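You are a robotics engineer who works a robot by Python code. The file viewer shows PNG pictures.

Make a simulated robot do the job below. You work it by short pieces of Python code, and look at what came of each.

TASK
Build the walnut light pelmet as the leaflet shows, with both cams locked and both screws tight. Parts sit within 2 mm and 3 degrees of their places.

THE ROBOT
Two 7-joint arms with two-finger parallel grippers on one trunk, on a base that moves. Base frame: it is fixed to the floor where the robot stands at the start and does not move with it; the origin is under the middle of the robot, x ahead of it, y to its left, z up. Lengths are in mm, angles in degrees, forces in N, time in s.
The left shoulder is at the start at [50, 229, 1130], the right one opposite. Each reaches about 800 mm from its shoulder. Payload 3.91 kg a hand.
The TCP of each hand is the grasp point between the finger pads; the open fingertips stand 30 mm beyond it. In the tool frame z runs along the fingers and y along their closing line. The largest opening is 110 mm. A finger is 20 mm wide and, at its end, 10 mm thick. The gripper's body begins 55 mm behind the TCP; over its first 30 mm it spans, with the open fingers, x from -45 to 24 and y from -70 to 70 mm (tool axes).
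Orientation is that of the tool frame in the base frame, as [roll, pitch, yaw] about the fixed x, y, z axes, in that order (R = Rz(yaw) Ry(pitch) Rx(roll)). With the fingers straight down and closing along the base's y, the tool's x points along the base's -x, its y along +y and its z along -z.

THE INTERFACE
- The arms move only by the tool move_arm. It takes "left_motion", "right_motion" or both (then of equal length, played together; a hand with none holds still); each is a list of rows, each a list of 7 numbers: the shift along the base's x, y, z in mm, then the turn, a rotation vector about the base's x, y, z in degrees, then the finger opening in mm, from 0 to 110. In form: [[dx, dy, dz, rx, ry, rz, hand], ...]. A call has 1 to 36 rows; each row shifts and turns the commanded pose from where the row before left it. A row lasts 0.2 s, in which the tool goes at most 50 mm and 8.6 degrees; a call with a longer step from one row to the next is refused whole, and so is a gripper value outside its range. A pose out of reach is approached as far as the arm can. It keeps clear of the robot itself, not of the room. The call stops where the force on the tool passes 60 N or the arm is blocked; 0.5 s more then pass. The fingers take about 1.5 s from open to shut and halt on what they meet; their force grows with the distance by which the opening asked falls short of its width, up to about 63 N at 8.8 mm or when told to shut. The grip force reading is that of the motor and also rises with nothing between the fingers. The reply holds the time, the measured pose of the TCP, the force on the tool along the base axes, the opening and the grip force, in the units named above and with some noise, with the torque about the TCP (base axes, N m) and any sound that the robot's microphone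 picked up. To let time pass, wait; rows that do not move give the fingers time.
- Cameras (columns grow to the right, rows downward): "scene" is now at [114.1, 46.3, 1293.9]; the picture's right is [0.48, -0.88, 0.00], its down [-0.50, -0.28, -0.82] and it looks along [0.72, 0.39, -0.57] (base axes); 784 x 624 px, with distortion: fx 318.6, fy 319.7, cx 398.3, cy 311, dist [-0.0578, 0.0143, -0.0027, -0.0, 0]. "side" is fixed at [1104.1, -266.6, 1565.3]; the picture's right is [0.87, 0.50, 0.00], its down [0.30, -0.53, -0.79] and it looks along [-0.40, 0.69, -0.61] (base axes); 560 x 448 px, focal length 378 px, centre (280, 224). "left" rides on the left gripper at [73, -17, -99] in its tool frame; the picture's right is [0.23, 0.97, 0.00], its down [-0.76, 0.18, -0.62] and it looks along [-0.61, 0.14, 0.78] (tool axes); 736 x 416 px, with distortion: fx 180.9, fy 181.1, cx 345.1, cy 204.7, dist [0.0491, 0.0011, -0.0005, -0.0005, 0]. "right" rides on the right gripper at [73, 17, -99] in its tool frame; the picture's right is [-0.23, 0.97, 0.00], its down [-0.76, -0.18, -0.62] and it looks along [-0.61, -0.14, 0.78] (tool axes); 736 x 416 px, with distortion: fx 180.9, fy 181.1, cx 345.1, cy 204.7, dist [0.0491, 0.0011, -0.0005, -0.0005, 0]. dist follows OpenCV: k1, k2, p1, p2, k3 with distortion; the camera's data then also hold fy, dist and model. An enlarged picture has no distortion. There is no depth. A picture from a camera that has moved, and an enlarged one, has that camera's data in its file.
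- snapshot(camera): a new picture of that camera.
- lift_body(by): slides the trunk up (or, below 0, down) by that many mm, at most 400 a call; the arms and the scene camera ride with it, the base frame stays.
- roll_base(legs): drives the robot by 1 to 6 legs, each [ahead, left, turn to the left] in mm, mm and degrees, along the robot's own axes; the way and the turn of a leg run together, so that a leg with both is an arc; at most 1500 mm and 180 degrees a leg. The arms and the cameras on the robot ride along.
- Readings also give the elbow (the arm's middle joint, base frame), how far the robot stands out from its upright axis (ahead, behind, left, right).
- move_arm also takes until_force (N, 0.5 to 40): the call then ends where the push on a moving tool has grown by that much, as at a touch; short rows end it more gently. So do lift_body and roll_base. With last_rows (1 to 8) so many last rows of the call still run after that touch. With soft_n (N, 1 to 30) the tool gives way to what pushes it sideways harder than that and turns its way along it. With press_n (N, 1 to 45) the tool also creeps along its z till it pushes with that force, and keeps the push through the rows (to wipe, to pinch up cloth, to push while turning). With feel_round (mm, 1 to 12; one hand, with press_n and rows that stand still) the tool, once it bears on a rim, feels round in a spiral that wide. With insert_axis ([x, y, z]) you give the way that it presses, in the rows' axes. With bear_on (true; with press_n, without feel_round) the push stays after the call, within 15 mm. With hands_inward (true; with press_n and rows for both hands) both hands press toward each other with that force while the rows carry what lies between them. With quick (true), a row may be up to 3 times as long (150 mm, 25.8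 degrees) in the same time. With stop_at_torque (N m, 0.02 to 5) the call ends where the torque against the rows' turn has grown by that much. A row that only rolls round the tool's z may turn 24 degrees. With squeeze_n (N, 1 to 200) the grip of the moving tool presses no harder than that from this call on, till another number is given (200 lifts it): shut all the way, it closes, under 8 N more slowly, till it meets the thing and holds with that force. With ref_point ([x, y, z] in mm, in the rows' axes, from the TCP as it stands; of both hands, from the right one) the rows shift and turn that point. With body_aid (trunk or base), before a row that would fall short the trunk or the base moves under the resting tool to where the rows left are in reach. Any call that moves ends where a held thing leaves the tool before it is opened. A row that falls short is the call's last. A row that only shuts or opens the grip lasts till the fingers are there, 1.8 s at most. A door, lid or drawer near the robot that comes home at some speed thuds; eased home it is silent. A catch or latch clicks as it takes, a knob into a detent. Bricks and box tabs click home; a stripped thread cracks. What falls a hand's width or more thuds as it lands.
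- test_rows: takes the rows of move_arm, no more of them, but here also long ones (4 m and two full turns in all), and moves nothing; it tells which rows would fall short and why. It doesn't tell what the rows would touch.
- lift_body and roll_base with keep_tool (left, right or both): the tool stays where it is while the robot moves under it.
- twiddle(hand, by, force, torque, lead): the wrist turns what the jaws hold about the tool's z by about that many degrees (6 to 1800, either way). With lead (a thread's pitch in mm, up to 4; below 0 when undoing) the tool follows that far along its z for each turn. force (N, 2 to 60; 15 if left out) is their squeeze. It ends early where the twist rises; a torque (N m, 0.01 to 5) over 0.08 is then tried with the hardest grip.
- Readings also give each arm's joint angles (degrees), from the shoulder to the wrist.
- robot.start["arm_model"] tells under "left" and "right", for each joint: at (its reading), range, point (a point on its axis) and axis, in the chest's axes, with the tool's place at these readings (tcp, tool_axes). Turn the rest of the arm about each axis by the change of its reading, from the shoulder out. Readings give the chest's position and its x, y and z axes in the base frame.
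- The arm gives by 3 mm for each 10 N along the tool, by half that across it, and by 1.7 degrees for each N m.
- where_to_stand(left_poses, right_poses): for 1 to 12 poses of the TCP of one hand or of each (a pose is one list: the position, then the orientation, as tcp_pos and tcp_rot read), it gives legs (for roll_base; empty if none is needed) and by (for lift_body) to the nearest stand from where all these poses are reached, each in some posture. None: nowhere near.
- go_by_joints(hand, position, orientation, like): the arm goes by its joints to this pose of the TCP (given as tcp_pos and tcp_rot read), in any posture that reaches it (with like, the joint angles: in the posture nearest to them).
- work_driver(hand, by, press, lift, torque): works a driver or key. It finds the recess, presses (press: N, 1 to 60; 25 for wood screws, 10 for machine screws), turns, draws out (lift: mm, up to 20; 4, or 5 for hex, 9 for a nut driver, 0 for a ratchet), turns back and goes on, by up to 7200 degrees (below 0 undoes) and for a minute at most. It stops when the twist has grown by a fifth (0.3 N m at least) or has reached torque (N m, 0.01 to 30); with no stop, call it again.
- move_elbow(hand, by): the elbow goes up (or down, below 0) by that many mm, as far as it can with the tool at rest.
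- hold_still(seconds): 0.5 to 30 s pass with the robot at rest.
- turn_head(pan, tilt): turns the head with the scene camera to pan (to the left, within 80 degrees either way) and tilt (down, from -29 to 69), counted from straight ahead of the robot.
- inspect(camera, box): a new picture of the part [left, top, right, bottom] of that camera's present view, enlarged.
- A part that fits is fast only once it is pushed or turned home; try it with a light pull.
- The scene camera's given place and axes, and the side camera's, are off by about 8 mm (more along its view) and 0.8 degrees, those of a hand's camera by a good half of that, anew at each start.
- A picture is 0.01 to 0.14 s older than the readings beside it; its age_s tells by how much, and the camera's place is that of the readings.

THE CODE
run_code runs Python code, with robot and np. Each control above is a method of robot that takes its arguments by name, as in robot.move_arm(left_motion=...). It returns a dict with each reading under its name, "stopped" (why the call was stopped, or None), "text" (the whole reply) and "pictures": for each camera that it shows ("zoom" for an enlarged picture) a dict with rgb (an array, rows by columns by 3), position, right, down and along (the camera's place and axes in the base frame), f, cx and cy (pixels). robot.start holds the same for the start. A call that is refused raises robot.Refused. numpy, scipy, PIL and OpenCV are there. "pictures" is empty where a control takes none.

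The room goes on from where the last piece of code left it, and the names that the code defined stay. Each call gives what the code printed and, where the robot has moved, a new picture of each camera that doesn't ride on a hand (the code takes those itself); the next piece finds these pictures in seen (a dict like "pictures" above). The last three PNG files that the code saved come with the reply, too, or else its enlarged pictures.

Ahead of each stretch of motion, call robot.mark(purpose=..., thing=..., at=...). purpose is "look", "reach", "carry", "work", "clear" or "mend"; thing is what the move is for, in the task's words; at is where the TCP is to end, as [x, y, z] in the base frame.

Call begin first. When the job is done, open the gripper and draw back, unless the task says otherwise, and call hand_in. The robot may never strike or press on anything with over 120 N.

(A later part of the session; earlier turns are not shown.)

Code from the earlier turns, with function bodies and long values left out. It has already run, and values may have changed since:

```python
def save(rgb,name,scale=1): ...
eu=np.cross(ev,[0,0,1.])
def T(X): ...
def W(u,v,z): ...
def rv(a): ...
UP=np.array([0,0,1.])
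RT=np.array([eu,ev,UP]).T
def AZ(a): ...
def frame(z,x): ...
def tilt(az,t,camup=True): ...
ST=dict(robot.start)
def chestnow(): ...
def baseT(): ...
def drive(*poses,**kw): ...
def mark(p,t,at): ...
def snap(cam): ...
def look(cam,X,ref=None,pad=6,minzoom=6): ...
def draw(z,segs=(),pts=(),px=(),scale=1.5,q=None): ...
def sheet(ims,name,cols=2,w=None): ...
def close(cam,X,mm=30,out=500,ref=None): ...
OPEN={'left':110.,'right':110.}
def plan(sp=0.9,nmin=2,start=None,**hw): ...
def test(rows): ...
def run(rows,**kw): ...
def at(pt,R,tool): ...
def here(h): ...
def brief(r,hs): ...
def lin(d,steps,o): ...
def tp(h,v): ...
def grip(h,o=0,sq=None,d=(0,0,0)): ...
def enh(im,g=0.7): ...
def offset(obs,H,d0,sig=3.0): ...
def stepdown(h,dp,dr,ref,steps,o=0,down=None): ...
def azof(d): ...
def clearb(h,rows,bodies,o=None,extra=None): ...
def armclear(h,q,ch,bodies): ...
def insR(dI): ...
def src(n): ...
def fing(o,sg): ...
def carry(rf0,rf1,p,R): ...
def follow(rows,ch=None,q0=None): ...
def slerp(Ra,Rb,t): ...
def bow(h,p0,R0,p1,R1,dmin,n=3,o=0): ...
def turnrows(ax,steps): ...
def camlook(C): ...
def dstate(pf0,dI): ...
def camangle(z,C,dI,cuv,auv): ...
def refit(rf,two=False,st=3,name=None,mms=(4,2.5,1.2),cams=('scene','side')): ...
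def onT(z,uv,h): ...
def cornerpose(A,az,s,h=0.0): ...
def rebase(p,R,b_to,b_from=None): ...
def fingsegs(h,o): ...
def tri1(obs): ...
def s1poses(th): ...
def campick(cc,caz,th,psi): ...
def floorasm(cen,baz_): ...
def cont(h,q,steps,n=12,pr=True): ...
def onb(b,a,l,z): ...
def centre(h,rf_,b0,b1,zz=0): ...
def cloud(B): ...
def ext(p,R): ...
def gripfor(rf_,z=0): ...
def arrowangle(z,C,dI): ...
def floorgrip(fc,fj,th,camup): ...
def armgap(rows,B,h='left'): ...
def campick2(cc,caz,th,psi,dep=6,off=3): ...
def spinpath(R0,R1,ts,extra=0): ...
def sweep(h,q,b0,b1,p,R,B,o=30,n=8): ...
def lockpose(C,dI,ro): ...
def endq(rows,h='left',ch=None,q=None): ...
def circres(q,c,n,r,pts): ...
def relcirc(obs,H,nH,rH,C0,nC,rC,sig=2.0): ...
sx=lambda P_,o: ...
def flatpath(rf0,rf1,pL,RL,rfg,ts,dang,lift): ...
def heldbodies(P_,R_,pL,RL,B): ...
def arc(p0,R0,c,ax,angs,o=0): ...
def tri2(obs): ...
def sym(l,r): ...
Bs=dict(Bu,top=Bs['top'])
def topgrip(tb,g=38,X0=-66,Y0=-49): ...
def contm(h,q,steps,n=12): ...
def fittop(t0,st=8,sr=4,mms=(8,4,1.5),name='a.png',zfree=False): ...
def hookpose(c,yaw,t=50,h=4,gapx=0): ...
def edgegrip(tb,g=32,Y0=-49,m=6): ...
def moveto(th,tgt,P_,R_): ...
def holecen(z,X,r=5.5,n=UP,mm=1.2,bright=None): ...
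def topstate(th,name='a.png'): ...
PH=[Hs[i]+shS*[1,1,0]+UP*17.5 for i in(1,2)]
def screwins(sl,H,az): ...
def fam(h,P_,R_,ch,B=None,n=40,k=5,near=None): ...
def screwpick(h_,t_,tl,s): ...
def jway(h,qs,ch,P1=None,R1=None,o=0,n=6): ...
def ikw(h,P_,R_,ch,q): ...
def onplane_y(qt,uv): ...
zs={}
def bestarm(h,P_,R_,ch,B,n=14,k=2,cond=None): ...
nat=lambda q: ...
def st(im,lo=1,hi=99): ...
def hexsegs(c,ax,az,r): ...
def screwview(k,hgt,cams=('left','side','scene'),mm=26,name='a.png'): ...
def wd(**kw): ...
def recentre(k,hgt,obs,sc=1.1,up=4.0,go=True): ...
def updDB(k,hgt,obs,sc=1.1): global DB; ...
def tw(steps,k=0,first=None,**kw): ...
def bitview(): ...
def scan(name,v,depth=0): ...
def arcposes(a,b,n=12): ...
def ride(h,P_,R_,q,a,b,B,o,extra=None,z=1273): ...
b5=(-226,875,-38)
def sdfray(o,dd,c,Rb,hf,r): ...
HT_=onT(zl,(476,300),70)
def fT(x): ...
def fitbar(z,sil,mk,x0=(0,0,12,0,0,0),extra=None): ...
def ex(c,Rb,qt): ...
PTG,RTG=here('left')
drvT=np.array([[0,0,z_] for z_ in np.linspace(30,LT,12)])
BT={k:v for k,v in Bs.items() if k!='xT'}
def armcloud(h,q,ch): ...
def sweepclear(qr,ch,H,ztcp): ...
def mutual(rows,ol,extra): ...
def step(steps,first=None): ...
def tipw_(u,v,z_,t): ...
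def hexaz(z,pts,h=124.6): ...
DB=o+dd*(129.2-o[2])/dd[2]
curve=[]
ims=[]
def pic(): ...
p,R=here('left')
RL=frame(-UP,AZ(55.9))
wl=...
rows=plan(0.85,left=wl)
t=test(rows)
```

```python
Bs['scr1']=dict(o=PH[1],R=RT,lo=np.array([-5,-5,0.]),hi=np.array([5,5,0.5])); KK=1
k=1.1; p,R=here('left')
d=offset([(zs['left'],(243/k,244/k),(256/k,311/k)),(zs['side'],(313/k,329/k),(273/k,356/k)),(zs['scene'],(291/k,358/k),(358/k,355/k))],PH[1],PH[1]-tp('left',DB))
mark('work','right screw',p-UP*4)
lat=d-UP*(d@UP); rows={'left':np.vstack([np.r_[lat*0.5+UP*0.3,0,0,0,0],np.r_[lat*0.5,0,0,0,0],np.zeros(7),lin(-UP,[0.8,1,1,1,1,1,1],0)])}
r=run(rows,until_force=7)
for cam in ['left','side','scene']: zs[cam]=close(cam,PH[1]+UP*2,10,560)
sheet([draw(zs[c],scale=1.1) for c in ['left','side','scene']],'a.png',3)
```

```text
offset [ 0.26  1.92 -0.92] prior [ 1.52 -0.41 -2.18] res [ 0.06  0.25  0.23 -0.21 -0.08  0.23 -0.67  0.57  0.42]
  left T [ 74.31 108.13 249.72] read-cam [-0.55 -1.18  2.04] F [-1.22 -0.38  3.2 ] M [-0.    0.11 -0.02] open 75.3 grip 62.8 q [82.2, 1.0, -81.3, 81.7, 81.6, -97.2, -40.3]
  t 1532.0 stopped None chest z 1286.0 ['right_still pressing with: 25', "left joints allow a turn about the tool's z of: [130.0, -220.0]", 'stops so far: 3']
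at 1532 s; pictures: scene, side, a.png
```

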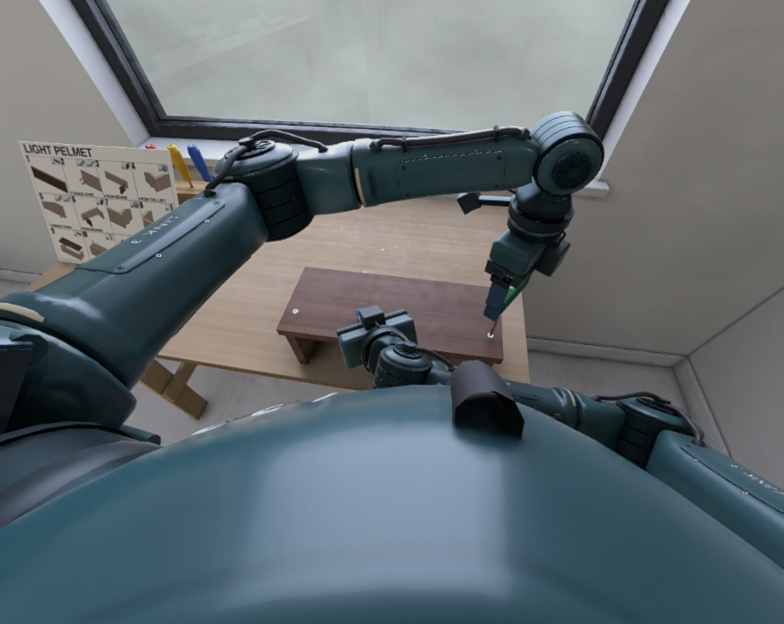

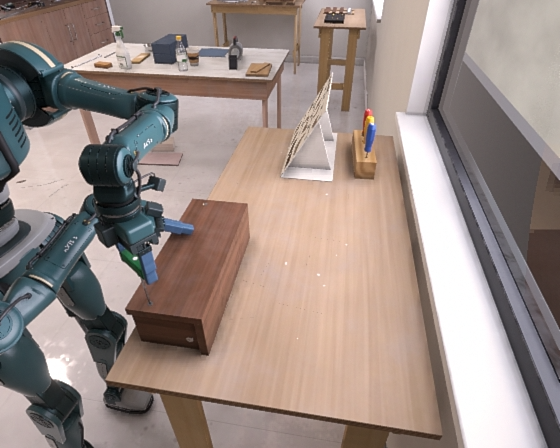

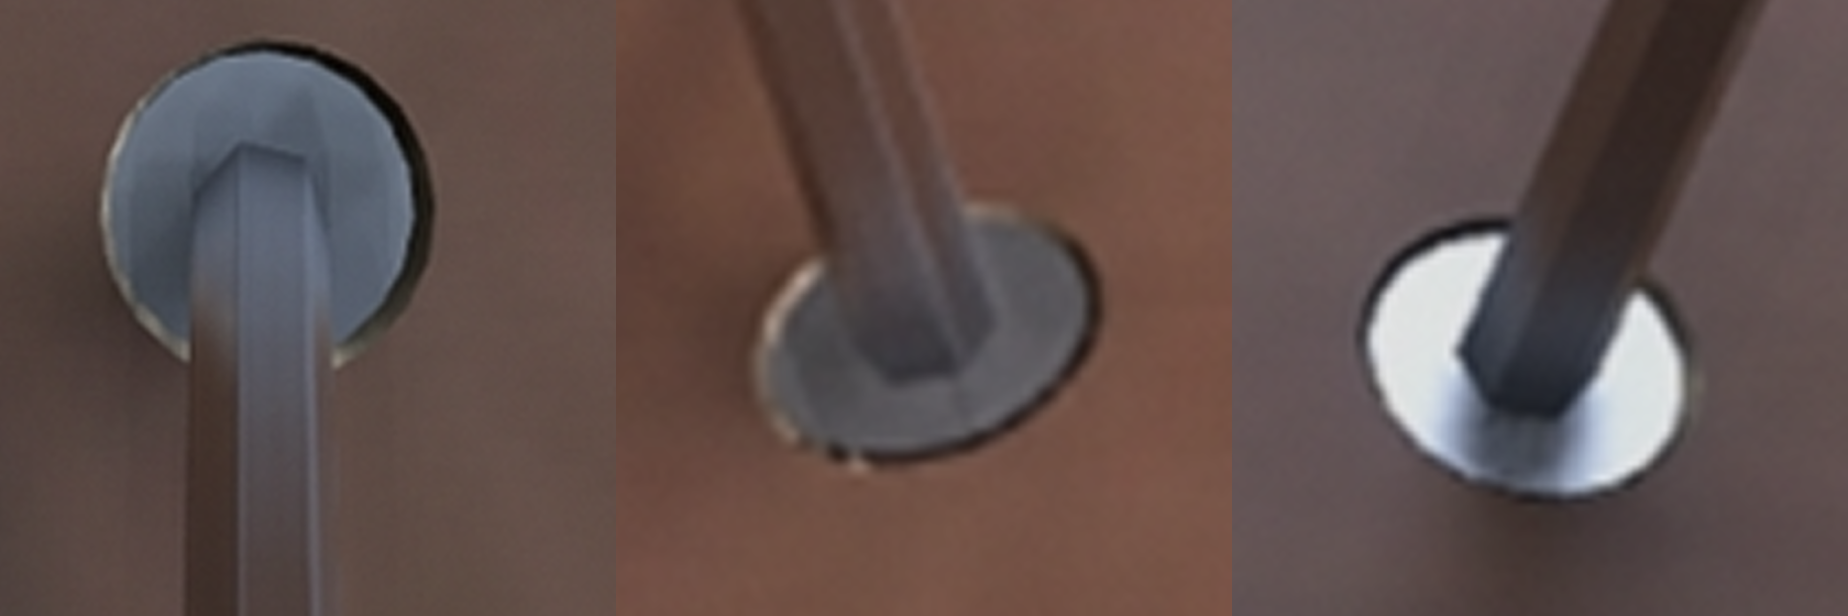

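```python
R00=here('left')[1]; curveL=curve; curve=[]; ims=[]
def pic(): ims.append(enh(close('scene',PH[KK],7,450)['rgb']))
pic(); step([4,4,3,2],first=-UP*3.5); pic()
n=0
while curve[-1][1]<3.1 and n<3:
    step([1.5,1.5]); pic(); n+=1
sheet(ims,'a.png',4)
```

```text
angle 7.0 twist 3.07 F [-3.87 -0.86 10.2 ] open 75.3 q7 -47.4 Fr [ 0.1 -0.1 25.5] None []
angle 9.6 twist 3.24 F [-3.18 -1.02 10.3 ] open 75.3 q7 -49.7 Fr [-0.1  0.6 24.4] None []
at 1534 s; pictures: scene, side, a.png
```

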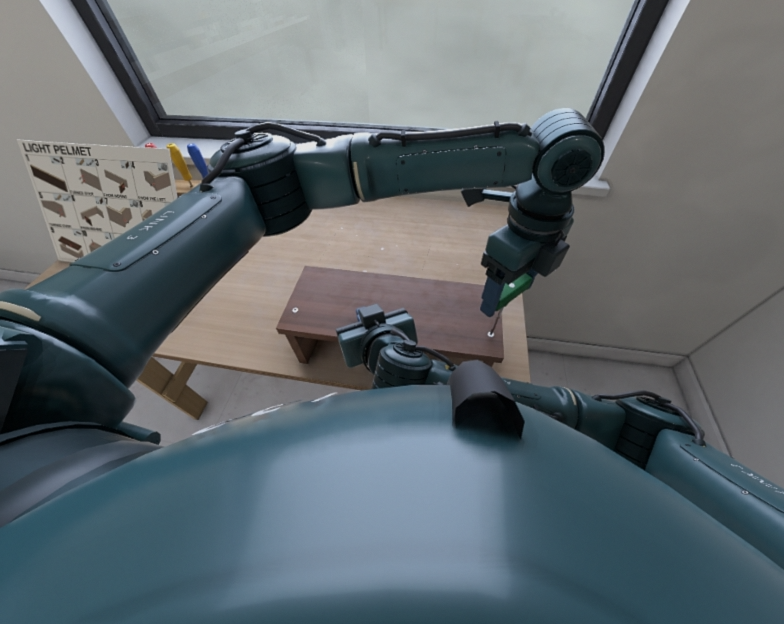

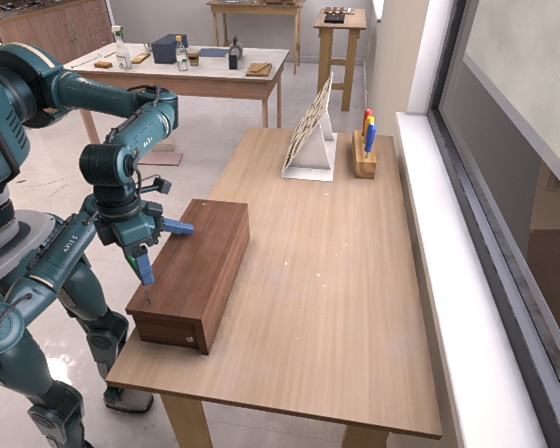

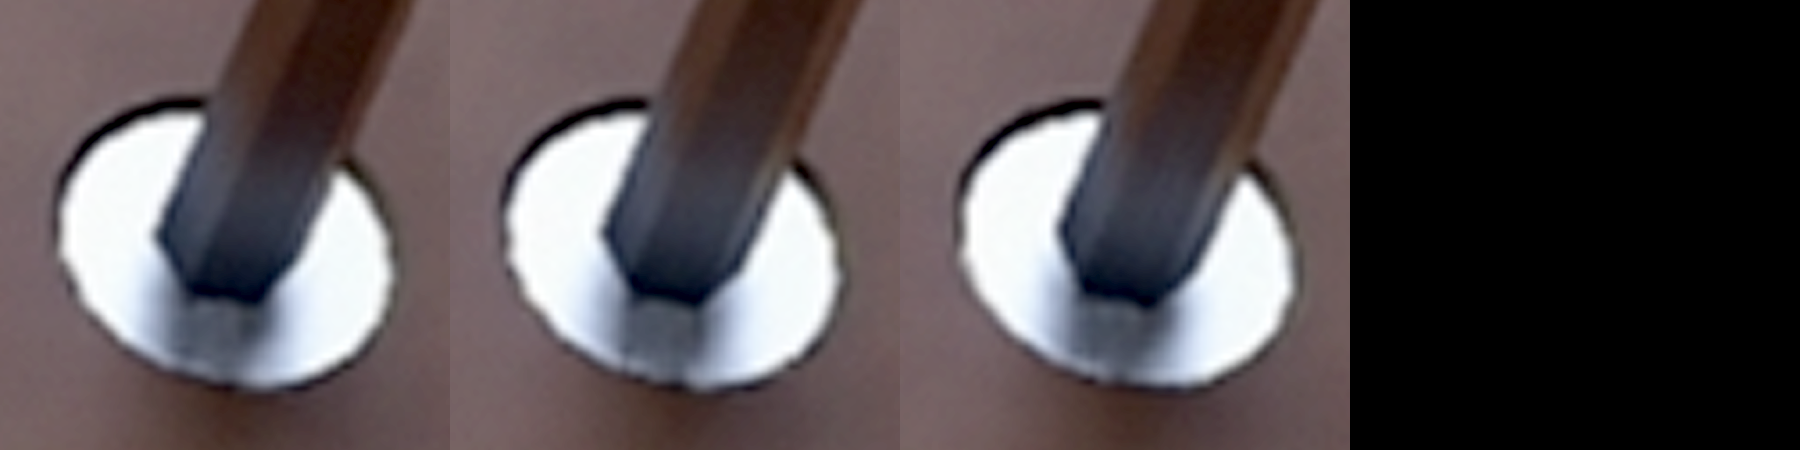

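```python
step([-4,-4,-4],first=UP*2.5-eu*1.2)
p,R=here('left'); p_r,R_r=here('right'); b_=baseT()
Pm,Rm_=W(468,795,350),frame(-UP,AZ(-190)); pl,Rl_=rebase(Pm,Rm_,b5); a0=azof(R[:,0]); a1=(azof(Rl_[:,0])-a0)%360; print(T(pl),a0,a1)
Rz_=lambda t:frame(-UP,AZ(a0+a1*t))
wl=[(p+UP*35,R,0),(W(130,190,325),Rz_(0.22),0),(W(205,340,345),Rz_(0.55),0),(pl,Rl_,0)]
prB=W(-20,215,265); wr=[(p_r+UP*45,R_r,0),(prB,rv(UP*-10)@R_r,60)]
rows=plan(0.9,left=wl,right=wr); rows['right'][:4,2]+=np.array([5,5,3,0]); t=test(rows); follow(rows); clearb('left',rows,Bs,76,drvT); clearb('right',rows,Bs); mutual(rows,76,drvT); print(np.round(rows['left'][:4],1),np.round(rows['right'][:9],1))
ride('left',pl,Rl_,endq(rows),b_,b5,BT,76,drvT,1280); ride('right',prB,wr[-1][1],endq(rows,'right'),b_,b5,Bs,60,None,1280)
```

```text
angle 4.5 twist 0.00 F [ 0.58 -0.44  4.2 ] open 75.3 q7 -43.7 Fr [-0.3 -1.1 24.3] None []
[274.35 530.28 350.  ] 51.73077148145176 152.00272445297753
test(25 rows): every row is in reach
   left [ 84.   2. -82.  83.  83. -97. -44.] 0.0 el [ 25. 405. 414.]
   left [  89.   11.  -76.   83.   87. -103.  -24.] 0.0 el [ 27. 457. 441.]
   left [  90.   24.  -74.   80.   87. -105.   -4.] 0.0 el [ 15. 523. 448.]
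   left [  91.   33.  -73.   73.   86. -106.   15.] 0.0 el [ -1. 568. 453.]
   left [  92.   37.  -74.   59.   82. -106.   32.] 0.0 el [-12. 589. 458.]
   left [  93.   36.  -74.   48.   80. -105.   39.] 0.0 el [-11. 586. 464.]
   right [ 41.   7. -85. 106.  -9. -68.  64.] 0.0 el [-110.  -54.  212.]
   right [ 45.   7. -82. 112.  -4. -75.  61.] 0.0 el [-96. -51. 225.]
   right [ 45.   9. -81. 121.  -4. -83.  61.] 0.0 el [-99. -66. 225.]
   right [ 44.  12. -80. 129.  -5. -91.  62.] 0.0 el [-103.  -80.  224.]
   right [  44.   14.  -79.  138.   -6. -100.   62.] 0.0 el [-106.  -91.  225.]
   right [  44.   15.  -78.  142.   -6. -104.   62.] 0.0 el [-107.  -95.  225.]
s4 s27 t40 t48 t56 t63 t68 t73 t76 t78 t81 t84 t86 t89 t92 t95 t98 t102 t106 t110 t114 t120 t127 t132 t134
t5 t15 t27 t36 t45 t53 t60 t65 t69 t73 t77 t82 t86 t90 t94 t98 t102 t107 t111 t115 t119 t124 t127 t130 t130
mutual [67, 71, 79, 80, 75, 71, 68, 67, 76, 90, 106, 115, 125, 141, 159, 180, 201, 209, 213, 217, 220, 223, 225, 227, 227]
[[ 0.   0.   7.9  0.   0.   0.   0. ]
 [ 0.5  2.1 23.5  0.   0.   0.7  0. ]
 [ 5.1 20.1 12.2  0.   0.1  7.   0. ]
 [ 5.2 20.3  7.9  0.   0.1  7.   0. ]] [[ 0.   0.   6.8  0.   0.   0.   0. ]
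 [ 0.   0.  10.3  0.   0.   0.   0. ]
 [ 0.   0.  11.8  0.   0.   0.   0. ]
 [-0.  -0.   8.8  0.  -0.  -0.   0. ]
 [-0.2 -0.9  8.7  0.  -0.  -0.1  0. ]
 [-0.7 -3.   8.2 -0.   0.  -0.2  0. ]
 [-1.3 -5.2  6.9  0.  -0.  -0.4  3.5]
 [-1.7 -6.8  5.3  0.  -0.  -0.5  7.2]
 [-1.8 -7.5  4.2  0.  -0.  -0.6 10.6]]
left to134/287 to151/296 to170/308 to193/299 le178/275 le152/252 le128/231 le107/211 le89/195 le76/182 le72/172 le80/161 le97/148
right to118/179 to119/167 to120/158 to120/157 to120/165 to120/175 to119/182 to118/188 to118/192 to128/193 to148/192 to173/189 to203/183
at 1535 s; pictures: scene, side
```

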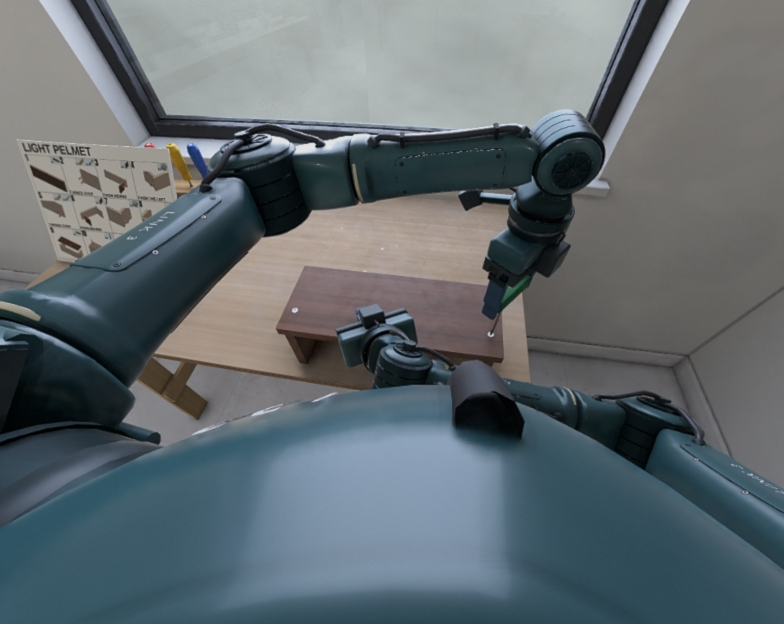

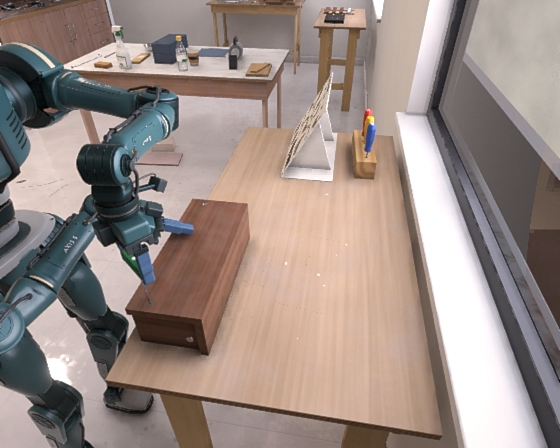

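```python
prB=W(25,235,245); wr=[(p_r+UP*45,R_r,0),(prB,R_r,60)]
rows=plan(0.9,left=wl,right=wr); rows['right'][:4,2]+=np.array([5,5,3,0]); t=test(rows); mutual(rows,76,drvT); print(endq(rows,'right').round())
mark('carry','T-handled hex key',PTG)
if 'every row' in t: r=run(rows)
zA=look('side',[W(30,87,0),W(190,87,0),W(30,487,125),W(190,487,125),W(30,87,125)],pad=8); save(zA['rgb'],'a.png',2)
zB=close('side',W(110,100,70),95,1000); save(zB['rgb'],'b.png')
```

```text
test(25 rows): every row is in reach
mutual [68, 71, 80, 81, 77, 74, 71, 69, 71, 80, 91, 105, 118, 129, 142, 159, 177, 197, 218, 230, 233, 237, 239, 240, 241]
[ 47.  21. -76. 134.   4. -83.  58.]
  left T [272.5  528.73 345.44] read-cam [-0.12  0.92  1.52] F [-0.65  0.25 -0.7 ] M [-0.02 -0.02 -0.02] open 75.3 grip 63.4 q [94.0, 38.0, -77.2, 51.0, 82.9, -103.1, 40.3]
  right T [ 26.3  233.14 245.38] read-cam [-0.25 -0.7  -0.22] F [-0.39 -0.17 -0.5 ] M [-0.   -0.01  0.01] open 59.7 grip 0.1 q [46.0, 21.5, -76.3, 132.4, 4.7, -82.4, 57.3]
  t 1541.2 stopped None chest z 1286.2 ["left joints allow a turn about the tool's z of: [210.0, -130.0]", "right joints allow a turn about the tool's z of: [110.0, -260.0]", 'stops so far: 3']
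at 1541 s; pictures: scene, side, a.png, b.png
```

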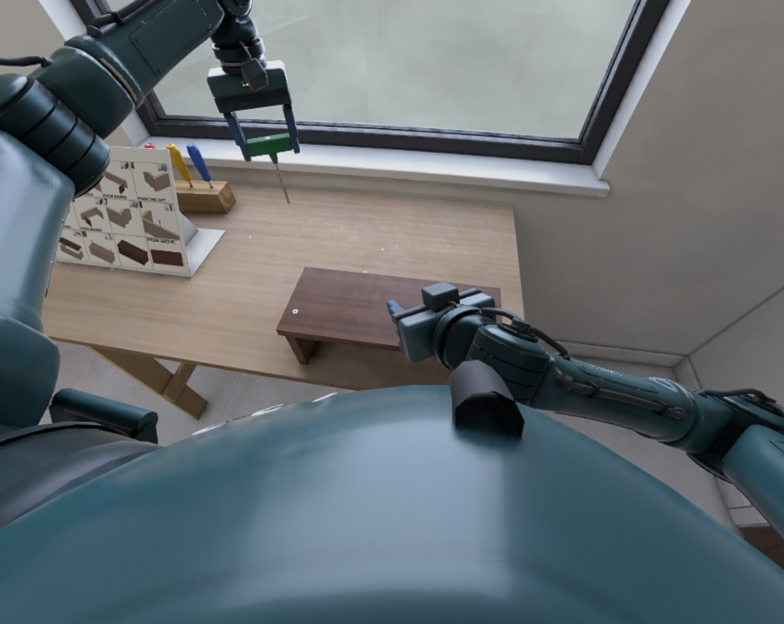

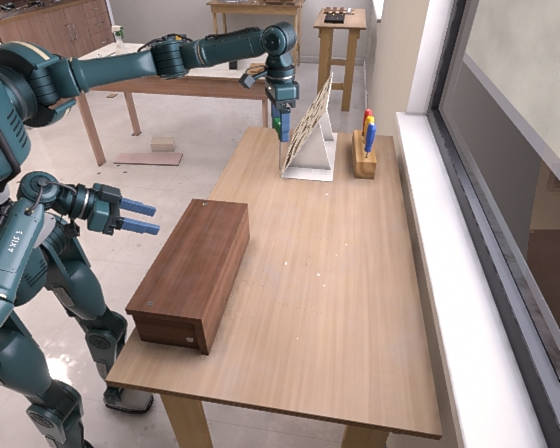

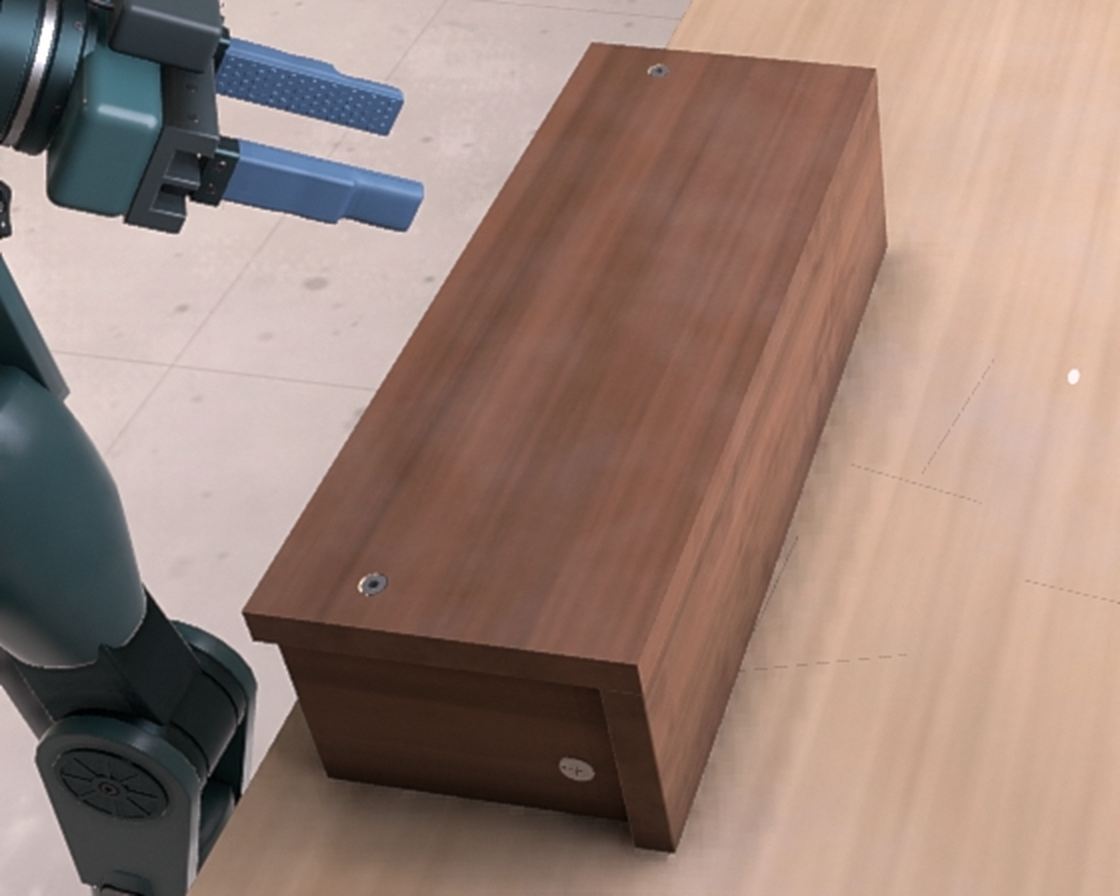

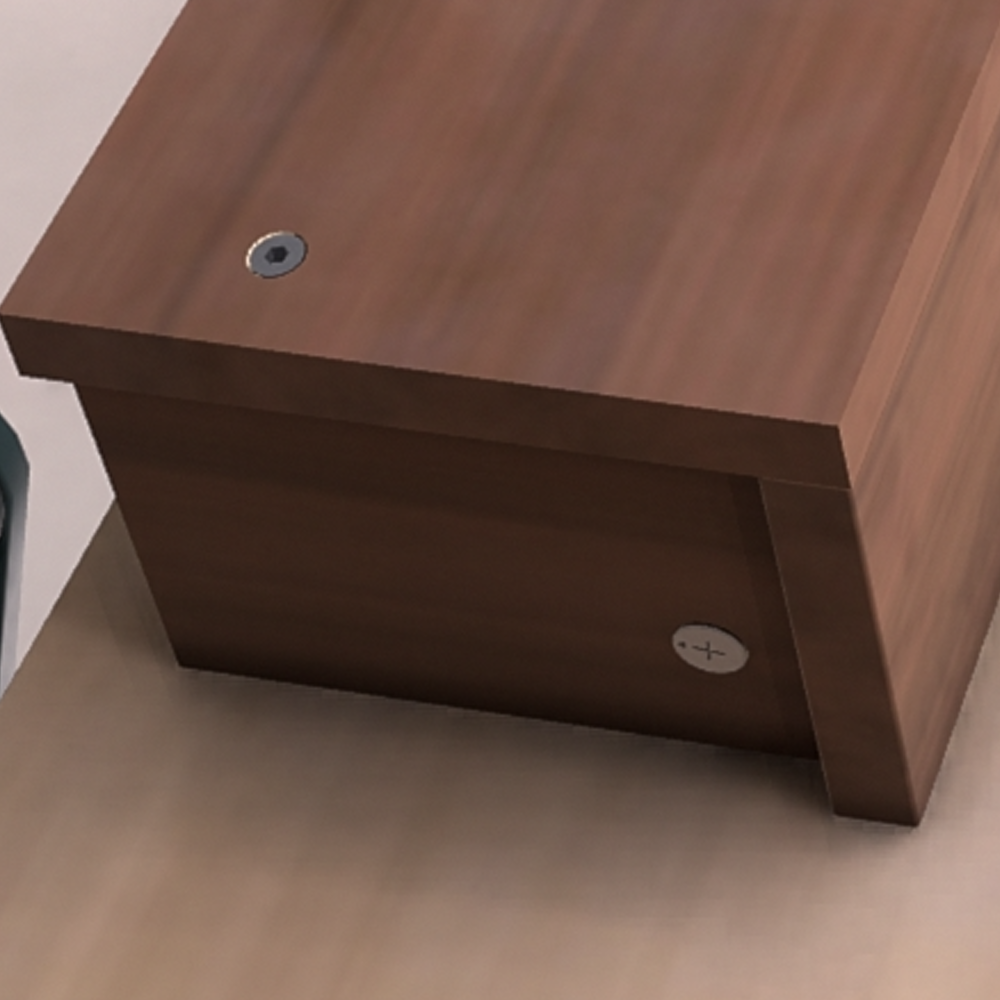

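```python
r=drive(b5); brief(r,['left','right'])
zB=close('scene',W(110,478,70),105,1000); save(enh(zB['rgb'],0.8),'b.png')
p,R=here('left'); Rf=frame(-UP,AZ(-87.2)); a0=azof(R[:,0]); a1=(-87.2-a0)%360; print(a0,a1)
Rz_=lambda t:frame(-UP,AZ(a0+a1*t)); Pk=at(HT_+UP*9,Rf,DB); print(T(Pk))
wl=[(W(462,900,352),Rz_(0.35),0),(W(465,1020,340),Rz_(0.75),0),(W(490,1098,298),Rf,0),(Pk+UP*35,Rf,0),(Pk,Rf,0)]
rows=plan(0.85,left=wl); test(rows); follow(rows); clearb('left',rows,BT,76,drvT); armgap(rows,Bs)
```

```text
drive [[-128.  672.  -34.]] -> [-230.77  871.92  -37.67] None
  left T [463.08 794.87 345.94] read-cam [-1.01 -0.78  0.42] F [-0.5   0.09 -0.3 ] M [-0.01  0.04  0.02] open 75.3 grip 62.9 q [94.0, 38.0, -77.1, 51.0, 82.9, -103.1, 40.3]
  right T [ 93.91 683.98 244.62] read-cam [-1.09  0.34 -0.16] F [-0.24 -0.34 -0.6 ] M [ 0.01 -0.   -0.01] open 59.7 grip 0.1 q [46.0, 21.5, -76.3, 132.4, 4.7, -82.5, 57.3]
  t 1547.5 stopped None chest z 1284.9 ['stops so far: 3']
170.11815242488905 102.68184757511096
[ 518.7 1123.1  208.2]
test(21 rows): every row is in reach
   left [  94.   39.  -77.   52.   83. -103.   42.] 0.0 el [ 260. 1012.  466.]
   left [  93.   50.  -76.   62.   84. -105.   64.] 0.0 el [ 257. 1073.  461.]
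   left [  92.   61.  -75.   68.   84. -106.   85.] 0.0 el [ 243. 1130.  455.]
   left [  90.   70.  -74.   70.   84. -105.  103.] 0.0 el [ 222. 1176.  450.]
   left [ 85.  74. -76.  59.  84. -98. 114.] 0.0 el [ 211. 1194.  441.]
   left [ 76.  69. -78.  45.  87. -86. 106.] 0.0 el [ 223. 1172.  419.]
   left [ 76.  69. -78.  45.  87. -86. 106.] 0.0 el [ 223. 1172.  419.]
l89 l87 l81 x74 x63 x56 x54 x53 x53 x50 x48 x47 x46 x38 x32 x28 x36 x48 x31 x13 x7
arm [155, 154, 153, 152, 152, 152, 153, 153, 153, 154, 154, 154, 153, 151, 146, 141, 131, 113, 95, 84, 80]
at 1547 s; pictures: scene, side, b.png
```

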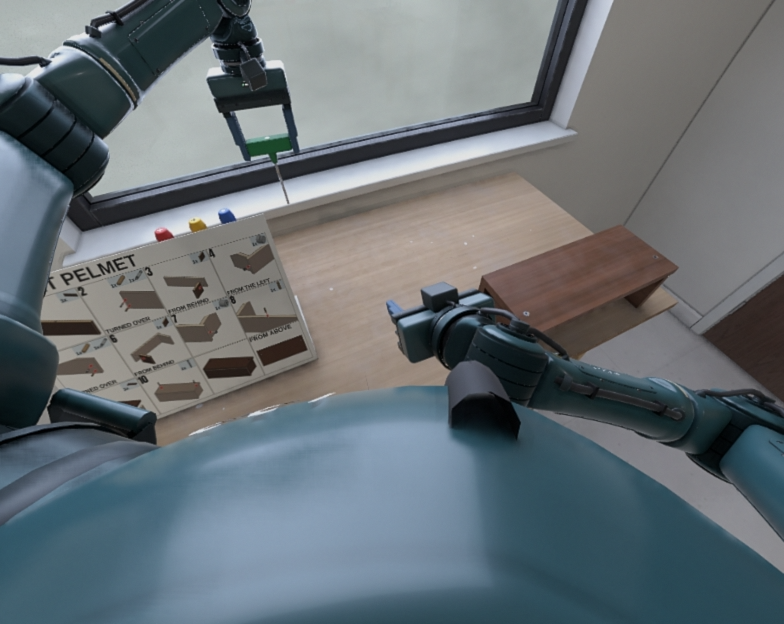

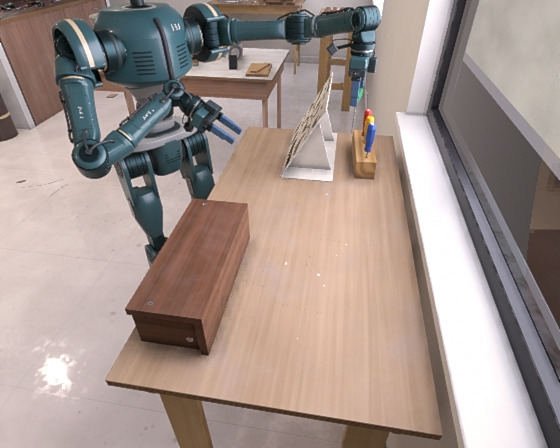

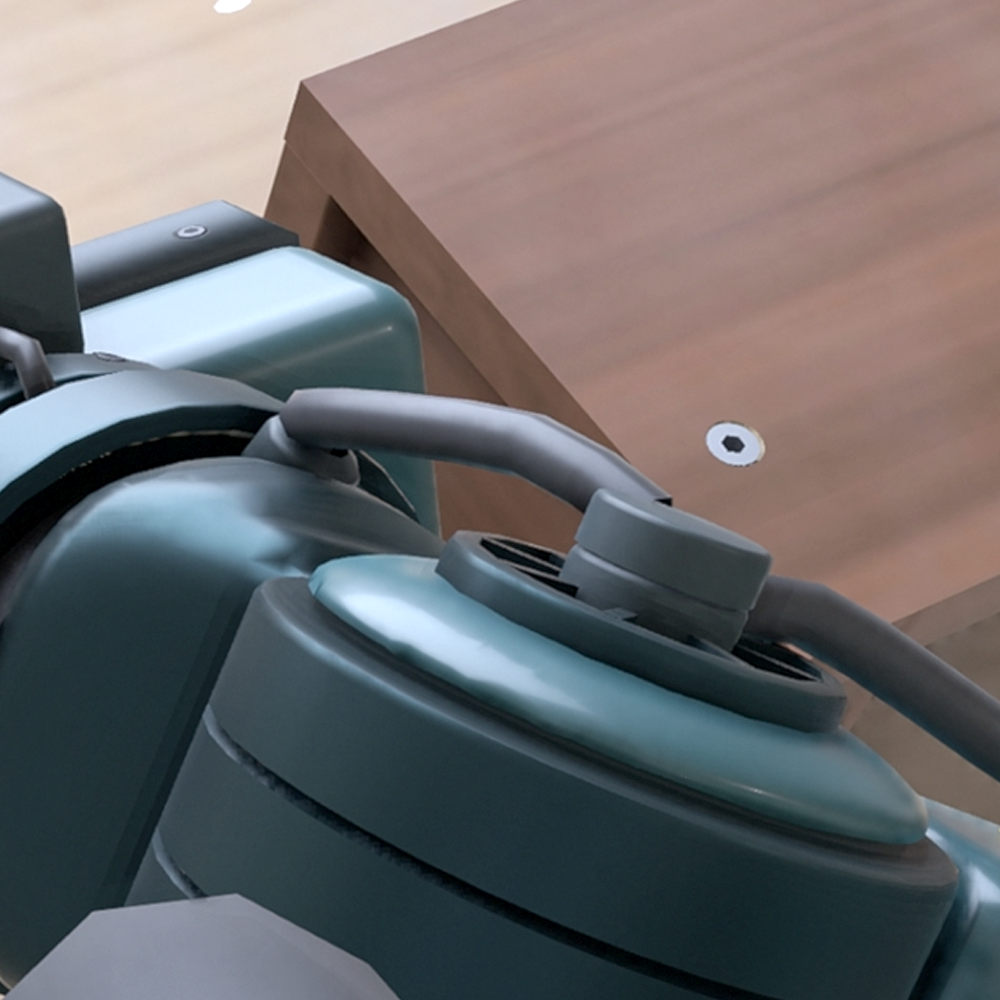

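```python
r=run(rows)
print(T(np.array(ST['left_elbow'])),armclear('left',np.array(ST['left_joint angles']),chestnow(),Bs))
zl=close('left',HT_+UP*4,20,600); zS=close('side',HT_+UP*4,30,600)
sheet([zl['rgb'],zS['rgb']],'a.png')
```

```text
left T [ 519.19 1122.24  210.19] read-cam [ 0.67 -1.37 -2.24] F [-0.05  0.98 -0.6 ] M [-0.    0.04  0.  ] open 75.3 grip 63.1 q [76.7, 69.2, -77.7, 45.6, 86.4, -86.7, 106.4]
  t 1552.8 stopped None chest z 1283.6 ["left joints allow a turn about the tool's z of: [270.0, -60.0]", 'stops so far: 3']
[ 223.36 1168.23  418.05] 79.24596070796062
at 1553 s; pictures: scene, side, a.png
```

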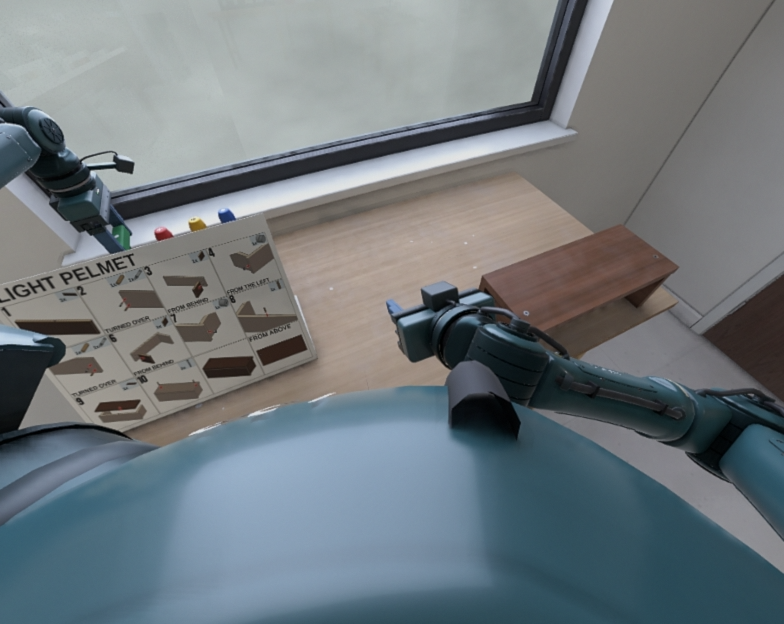

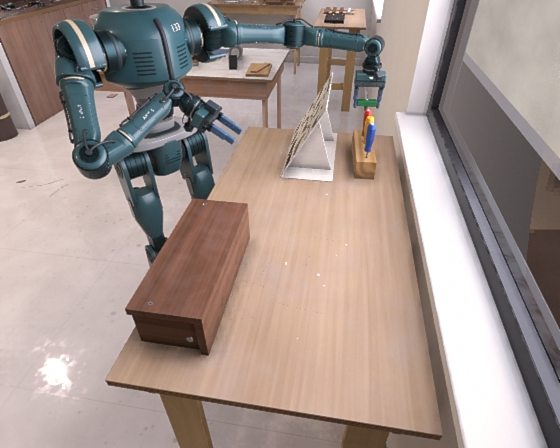

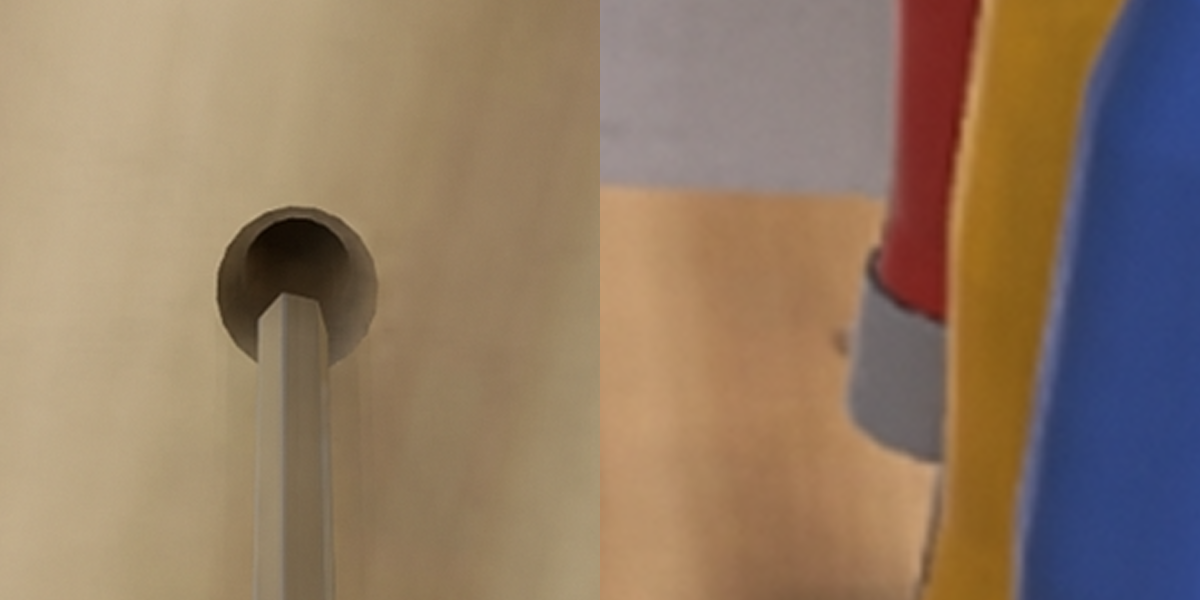

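```python
print(here('left'))
print(list(Bs.keys()))
```

```text
(array([ 666.38, 1141.13, 1050.74]), array([[ 0.41, -0.91, -0.  ],
       [-0.91, -0.41,  0.01],
       [-0.  , -0.  , -1.  ]]))
['front', 'side', 'side2', 'top', 'leaf', 'leaf2', 'leaf3', 'xrack', 'xT', 'xred', 'xblue', 'xsill', 'xyel', 'scr1', 'scr2']
at 1553 s; pictures: none, as the robot has not moved
```

```python
p,R=here('left'); tip=tp('left',DB); print(T(p),T(tip))
d=W(519.7,1121.3,0)-W(T(tip)[0],T(tip)[1],0); print(d)
print(offset, np.round(T(PTG),1) if np.size(PTG)==3 else PTG)
```

```text
[ 519.19 1122.24  210.19] [ 520.38 1121.1    80.99]
[-0.71 -0.06  0.  ]
<function offset at 0x7fa7c7e3ccc0> [ 520.4 1116.9  134.3]
at 1553 s; pictures: none, as the robot has not moved
```

```python
p,R=here('left')
mark('carry','T-handle hex key, back into its rack',p+np.array([-0.4,0,-75]))
rows=stepdown('left',np.array([-0.4,0,0.]),np.zeros(3),p,[4,4,5,5,5,5,5,5,5,5,5,5,5,4,3,2,2,2,1.5],0)
r=run(rows,until_force=5)
s=snap('left'); 
z=close('left',W(519.7,1121.3,85),60,600)
save(z,'a.png') if False else None
print(type(z))
```

```text
left T [ 517.04 1122.59  135.38] read-cam [ 0.81 -1.37 -0.02] F [ 0.69 -0.16 -0.2 ] M [ 0.03 -0.   -0.01] open 75.3 grip 63.0 q [66.8, 65.3, -76.6, 39.7, 89.5, -77.7, 103.8]
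  t 1557.2 stopped stopped in row 19 (left hand): the force on the tool changed by as much as was asked; the commanded pose now lies on the row's line, as far along as the tool got chest z 1283.5 ["left joints allow a turn about the tool's z of: [270.0, -60.0]", 'stops so far: 3', "stopped in row 19 (left hand): the force on the tool changed by as much as was asked; the commanded pose now lies on the row's line, as far along as the tool got"]
<class 'dict'>
at 1557 s; pictures: scene, side, 3991_zoom.png
```

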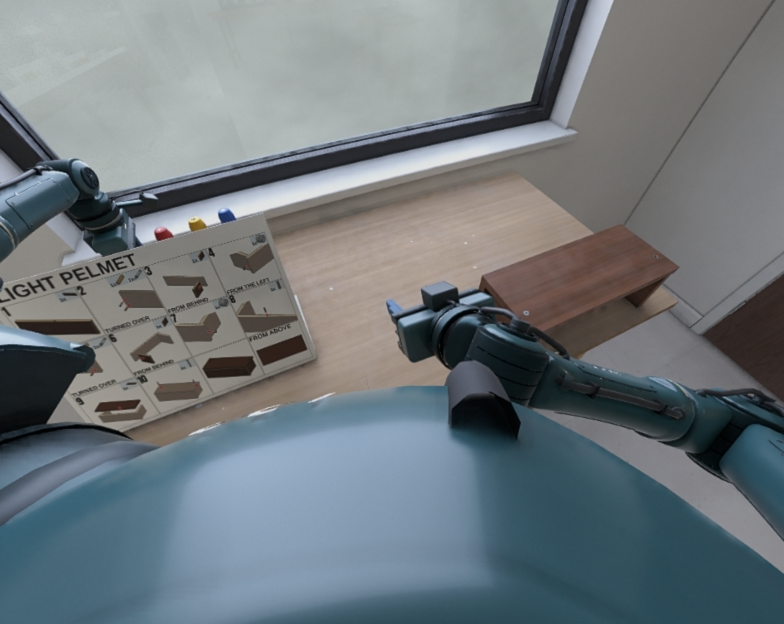

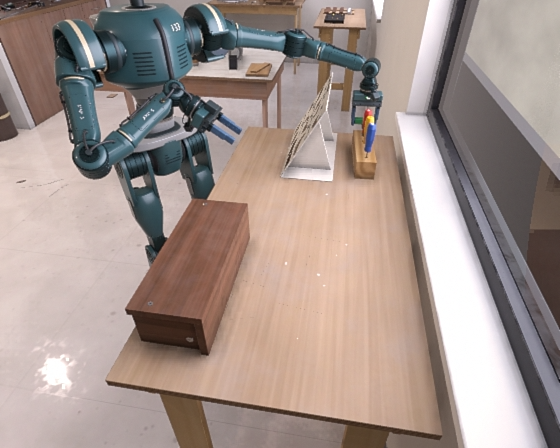

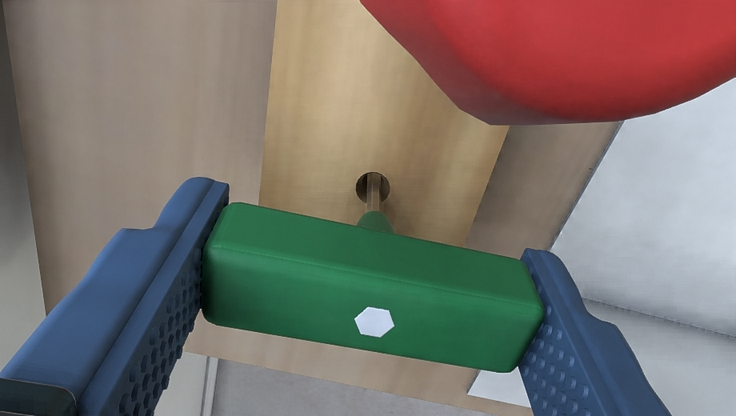

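```python
p,R=here('left'); print(RT.T@R); pr,Rr=here('right'); print(T(pr), RT.T@Rr)
print(robot.start['left_tcp_pos'] if 'left_tcp_pos' in robot.start else list(robot.start.keys()))
```

```text
[[ 0.05 -1.    0.  ]
 [-1.   -0.05  0.  ]
 [-0.   -0.   -1.  ]]
[ 93.86 683.53 244.37] [[-0.53  0.06  0.84]
 [ 0.03  1.   -0.05]
 [-0.85 -0.   -0.53]]
[397.7, 409.8, 1095.2]
at 1557 s; pictures: none, as the robot has not moved
```

```python
p,R=here('left'); OPEN['left']=92.
u0,v0,z0=T(p)
RE=tilt(-55,50)
way=[(W(u0,v0,255),R,92),(W(u0-25,v0-5,330),slerp(R,RE,0.1),92),(W(420,1060,385),slerp(R,RE,0.4),80),(W(250,880,400),RE,60)]
rows=plan(0.8,left=way); print(len(rows['left'])); test(rows); clearb('left',rows,BT); armgap(rows,BT); follow(rows)
clearb('left',rows,{'T':Bs['xT']})
here0={'right':here('right')}
mutual(rows,60,np.zeros((1,3)))
```

```text
18
test(18 rows): every row is in reach
x31 x37 x50 x53 x66 l61 l55 l57 l62 l71 l78 l88 l87 l90 l99 l111 l119 l122
arm [33, 48, 73, 96, 118, 138, 155, 170, 185, 199, 210, 220, 230, 248, 257, 267, 273, 274]
   left [ 67.  66. -77.  41.  89. -78. 105.] 0.0 el [ 225. 1162.  393.]
   left [ 79.  71. -75.  48.  84. -91. 107.] 0.0 el [ 220. 1178.  424.]
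   left [  88.   79.  -70.   64.   87. -101.  119.] 0.0 el [ 196. 1216.  447.]
   left [ 88.  92. -67.  92. 100. -92. 146.] 0.0 el [ 146. 1267.  451.]
   left [ 89. 100. -68. 118. 102. -73. 171.] 0.0 el [ 109. 1292.  451.]
   left [ 18. 142. -24. 139. 135. -11. 172.] 0.0 el [  24. 1216.  677.]
   left [ 16. 147. -22. 143. 140.  -2. 172.] 2.5 el [  17. 1195.  694.]
T4 T4 T29 T64 T100 T134 T163 T184 T203 T219 T235 T252 T274 T299 T326 T350 T365 T370
mutual [301, 305, 309, 312, 317, 323, 330, 338, 345, 351, 356, 356, 322, 289, 256, 229, 213, 208]
at 1557 s; pictures: scene, side
```

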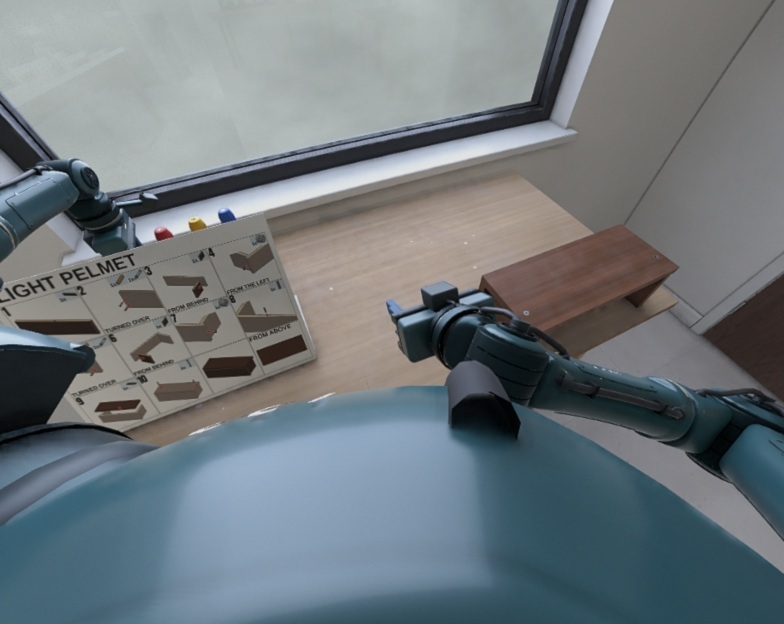

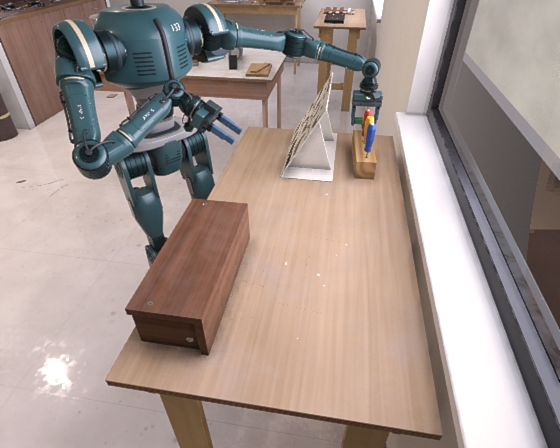

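```python
RE=frame(AZ(-25)*np.sin(np.radians(45))-UP*np.cos(np.radians(45)),AZ(-110))
way=[(W(u0,v0,255),R,92),(W(u0-20,v0-5,330),slerp(R,RE,0.1),92),(W(430,1070,385),slerp(R,RE,0.4),92),(W(300,930,410),RE,92)]
rows=plan(0.8,left=way); print(len(rows['left'])); test(rows); clearb('left',rows,BT); armgap(rows,BT); follow(rows)
mutual(rows,92,np.zeros((1,3))); print(np.round(rows['left'][:6],1))
```

```text
17
test(17 rows): every row is in reach
x31 x37 x50 x52 x62 l64 l61 l57 l58 l60 l62 l67 l76 l88 l99 l107 l109
arm [33, 47, 70, 92, 113, 133, 152, 169, 185, 200, 212, 222, 230, 233, 229, 226, 224]
   left [ 67.  66. -77.  41.  89. -78. 105.] 0.0 el [ 225. 1162.  392.]
   left [ 78.  70. -75.  48.  84. -90. 107.] 0.0 el [ 221. 1177.  423.]
   left [ 88.  78. -72.  64.  81. -99. 113.] 0.0 el [ 199. 1212.  446.]
   left [ 90.  91. -68.  96.  84. -95. 125.] 0.0 el [ 153. 1261.  450.]
   left [ 91.  96. -68. 122.  80. -86. 139.] 0.0 el [ 130. 1279.  450.]
   left [ 92.  94. -67. 138.  72. -83. 150.] 0.0 el [ 139. 1272.  451.]
   left [ 92.  93. -67. 139.  71. -83. 151.] 0.0 el [ 141. 1270.  451.]
mutual [301, 304, 309, 312, 316, 322, 329, 337, 344, 349, 353, 355, 334, 302, 277, 262, 257]
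[[ 0.   0.   6.8  0.   0.   0.  92. ]
 [ 0.   0.  20.3  0.   0.   0.  92. ]
 [ 0.  -0.  33.8  0.   0.   0.  92. ]
 [-0.2 -0.1 33.8  0.  -0.  -0.  92. ]
 [-2.9 -2.  33.6  0.1 -0.8 -0.4 92. ]
 [-6.3 -4.4 32.9  0.2 -1.7 -0.9 92. ]]
at 1557 s; pictures: scene, side
```

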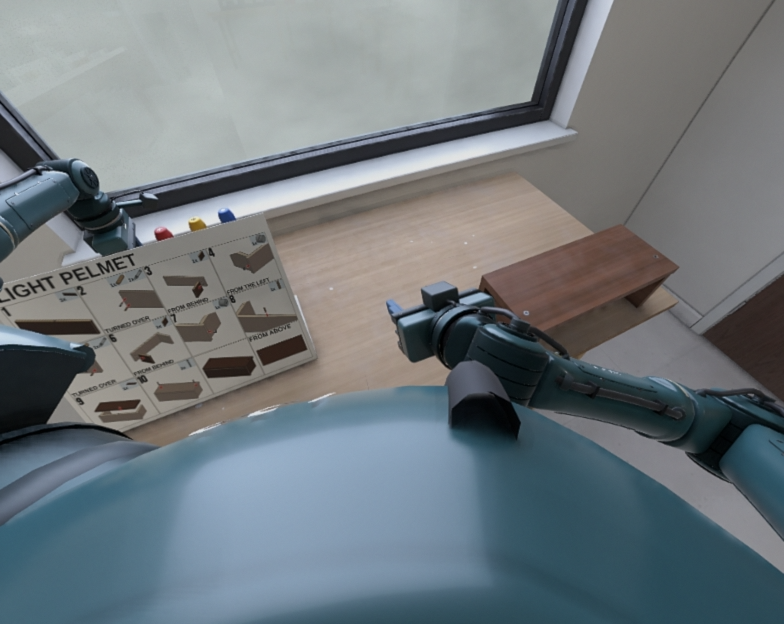

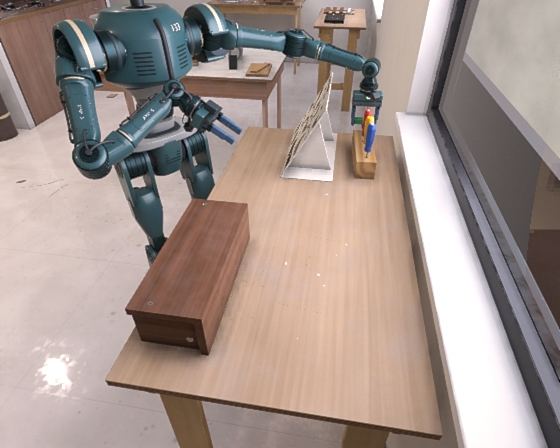

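```python
mark('clear','T-handle hex key',W(300,930,410))
r=grip('left',96)
s=snap('left'); z=close('left',W(519.7,1121.3,85),60,600)
```

```text
left T [ 518.91 1121.72  138.02] read-cam [-0.06 -0.13  0.24] F [-0.31 -0.52 -0.2 ] M [-0.04 -0.01  0.03] open 96.2 grip 0.1 q [67.0, 65.2, -76.4, 39.3, 89.8, -78.1, 103.4]
  t 1558.7 stopped None chest z 1283.6 ['left_mean force: [-0.03, 0.17, 0.02]', 'right_mean force: [0.08, 0.01, 0.07]', "left joints allow a turn about the tool's z of: [270.0, -60.0]", 'stops so far: 3']
at 1559 s; pictures: scene, side, 4016_zoom.png
```

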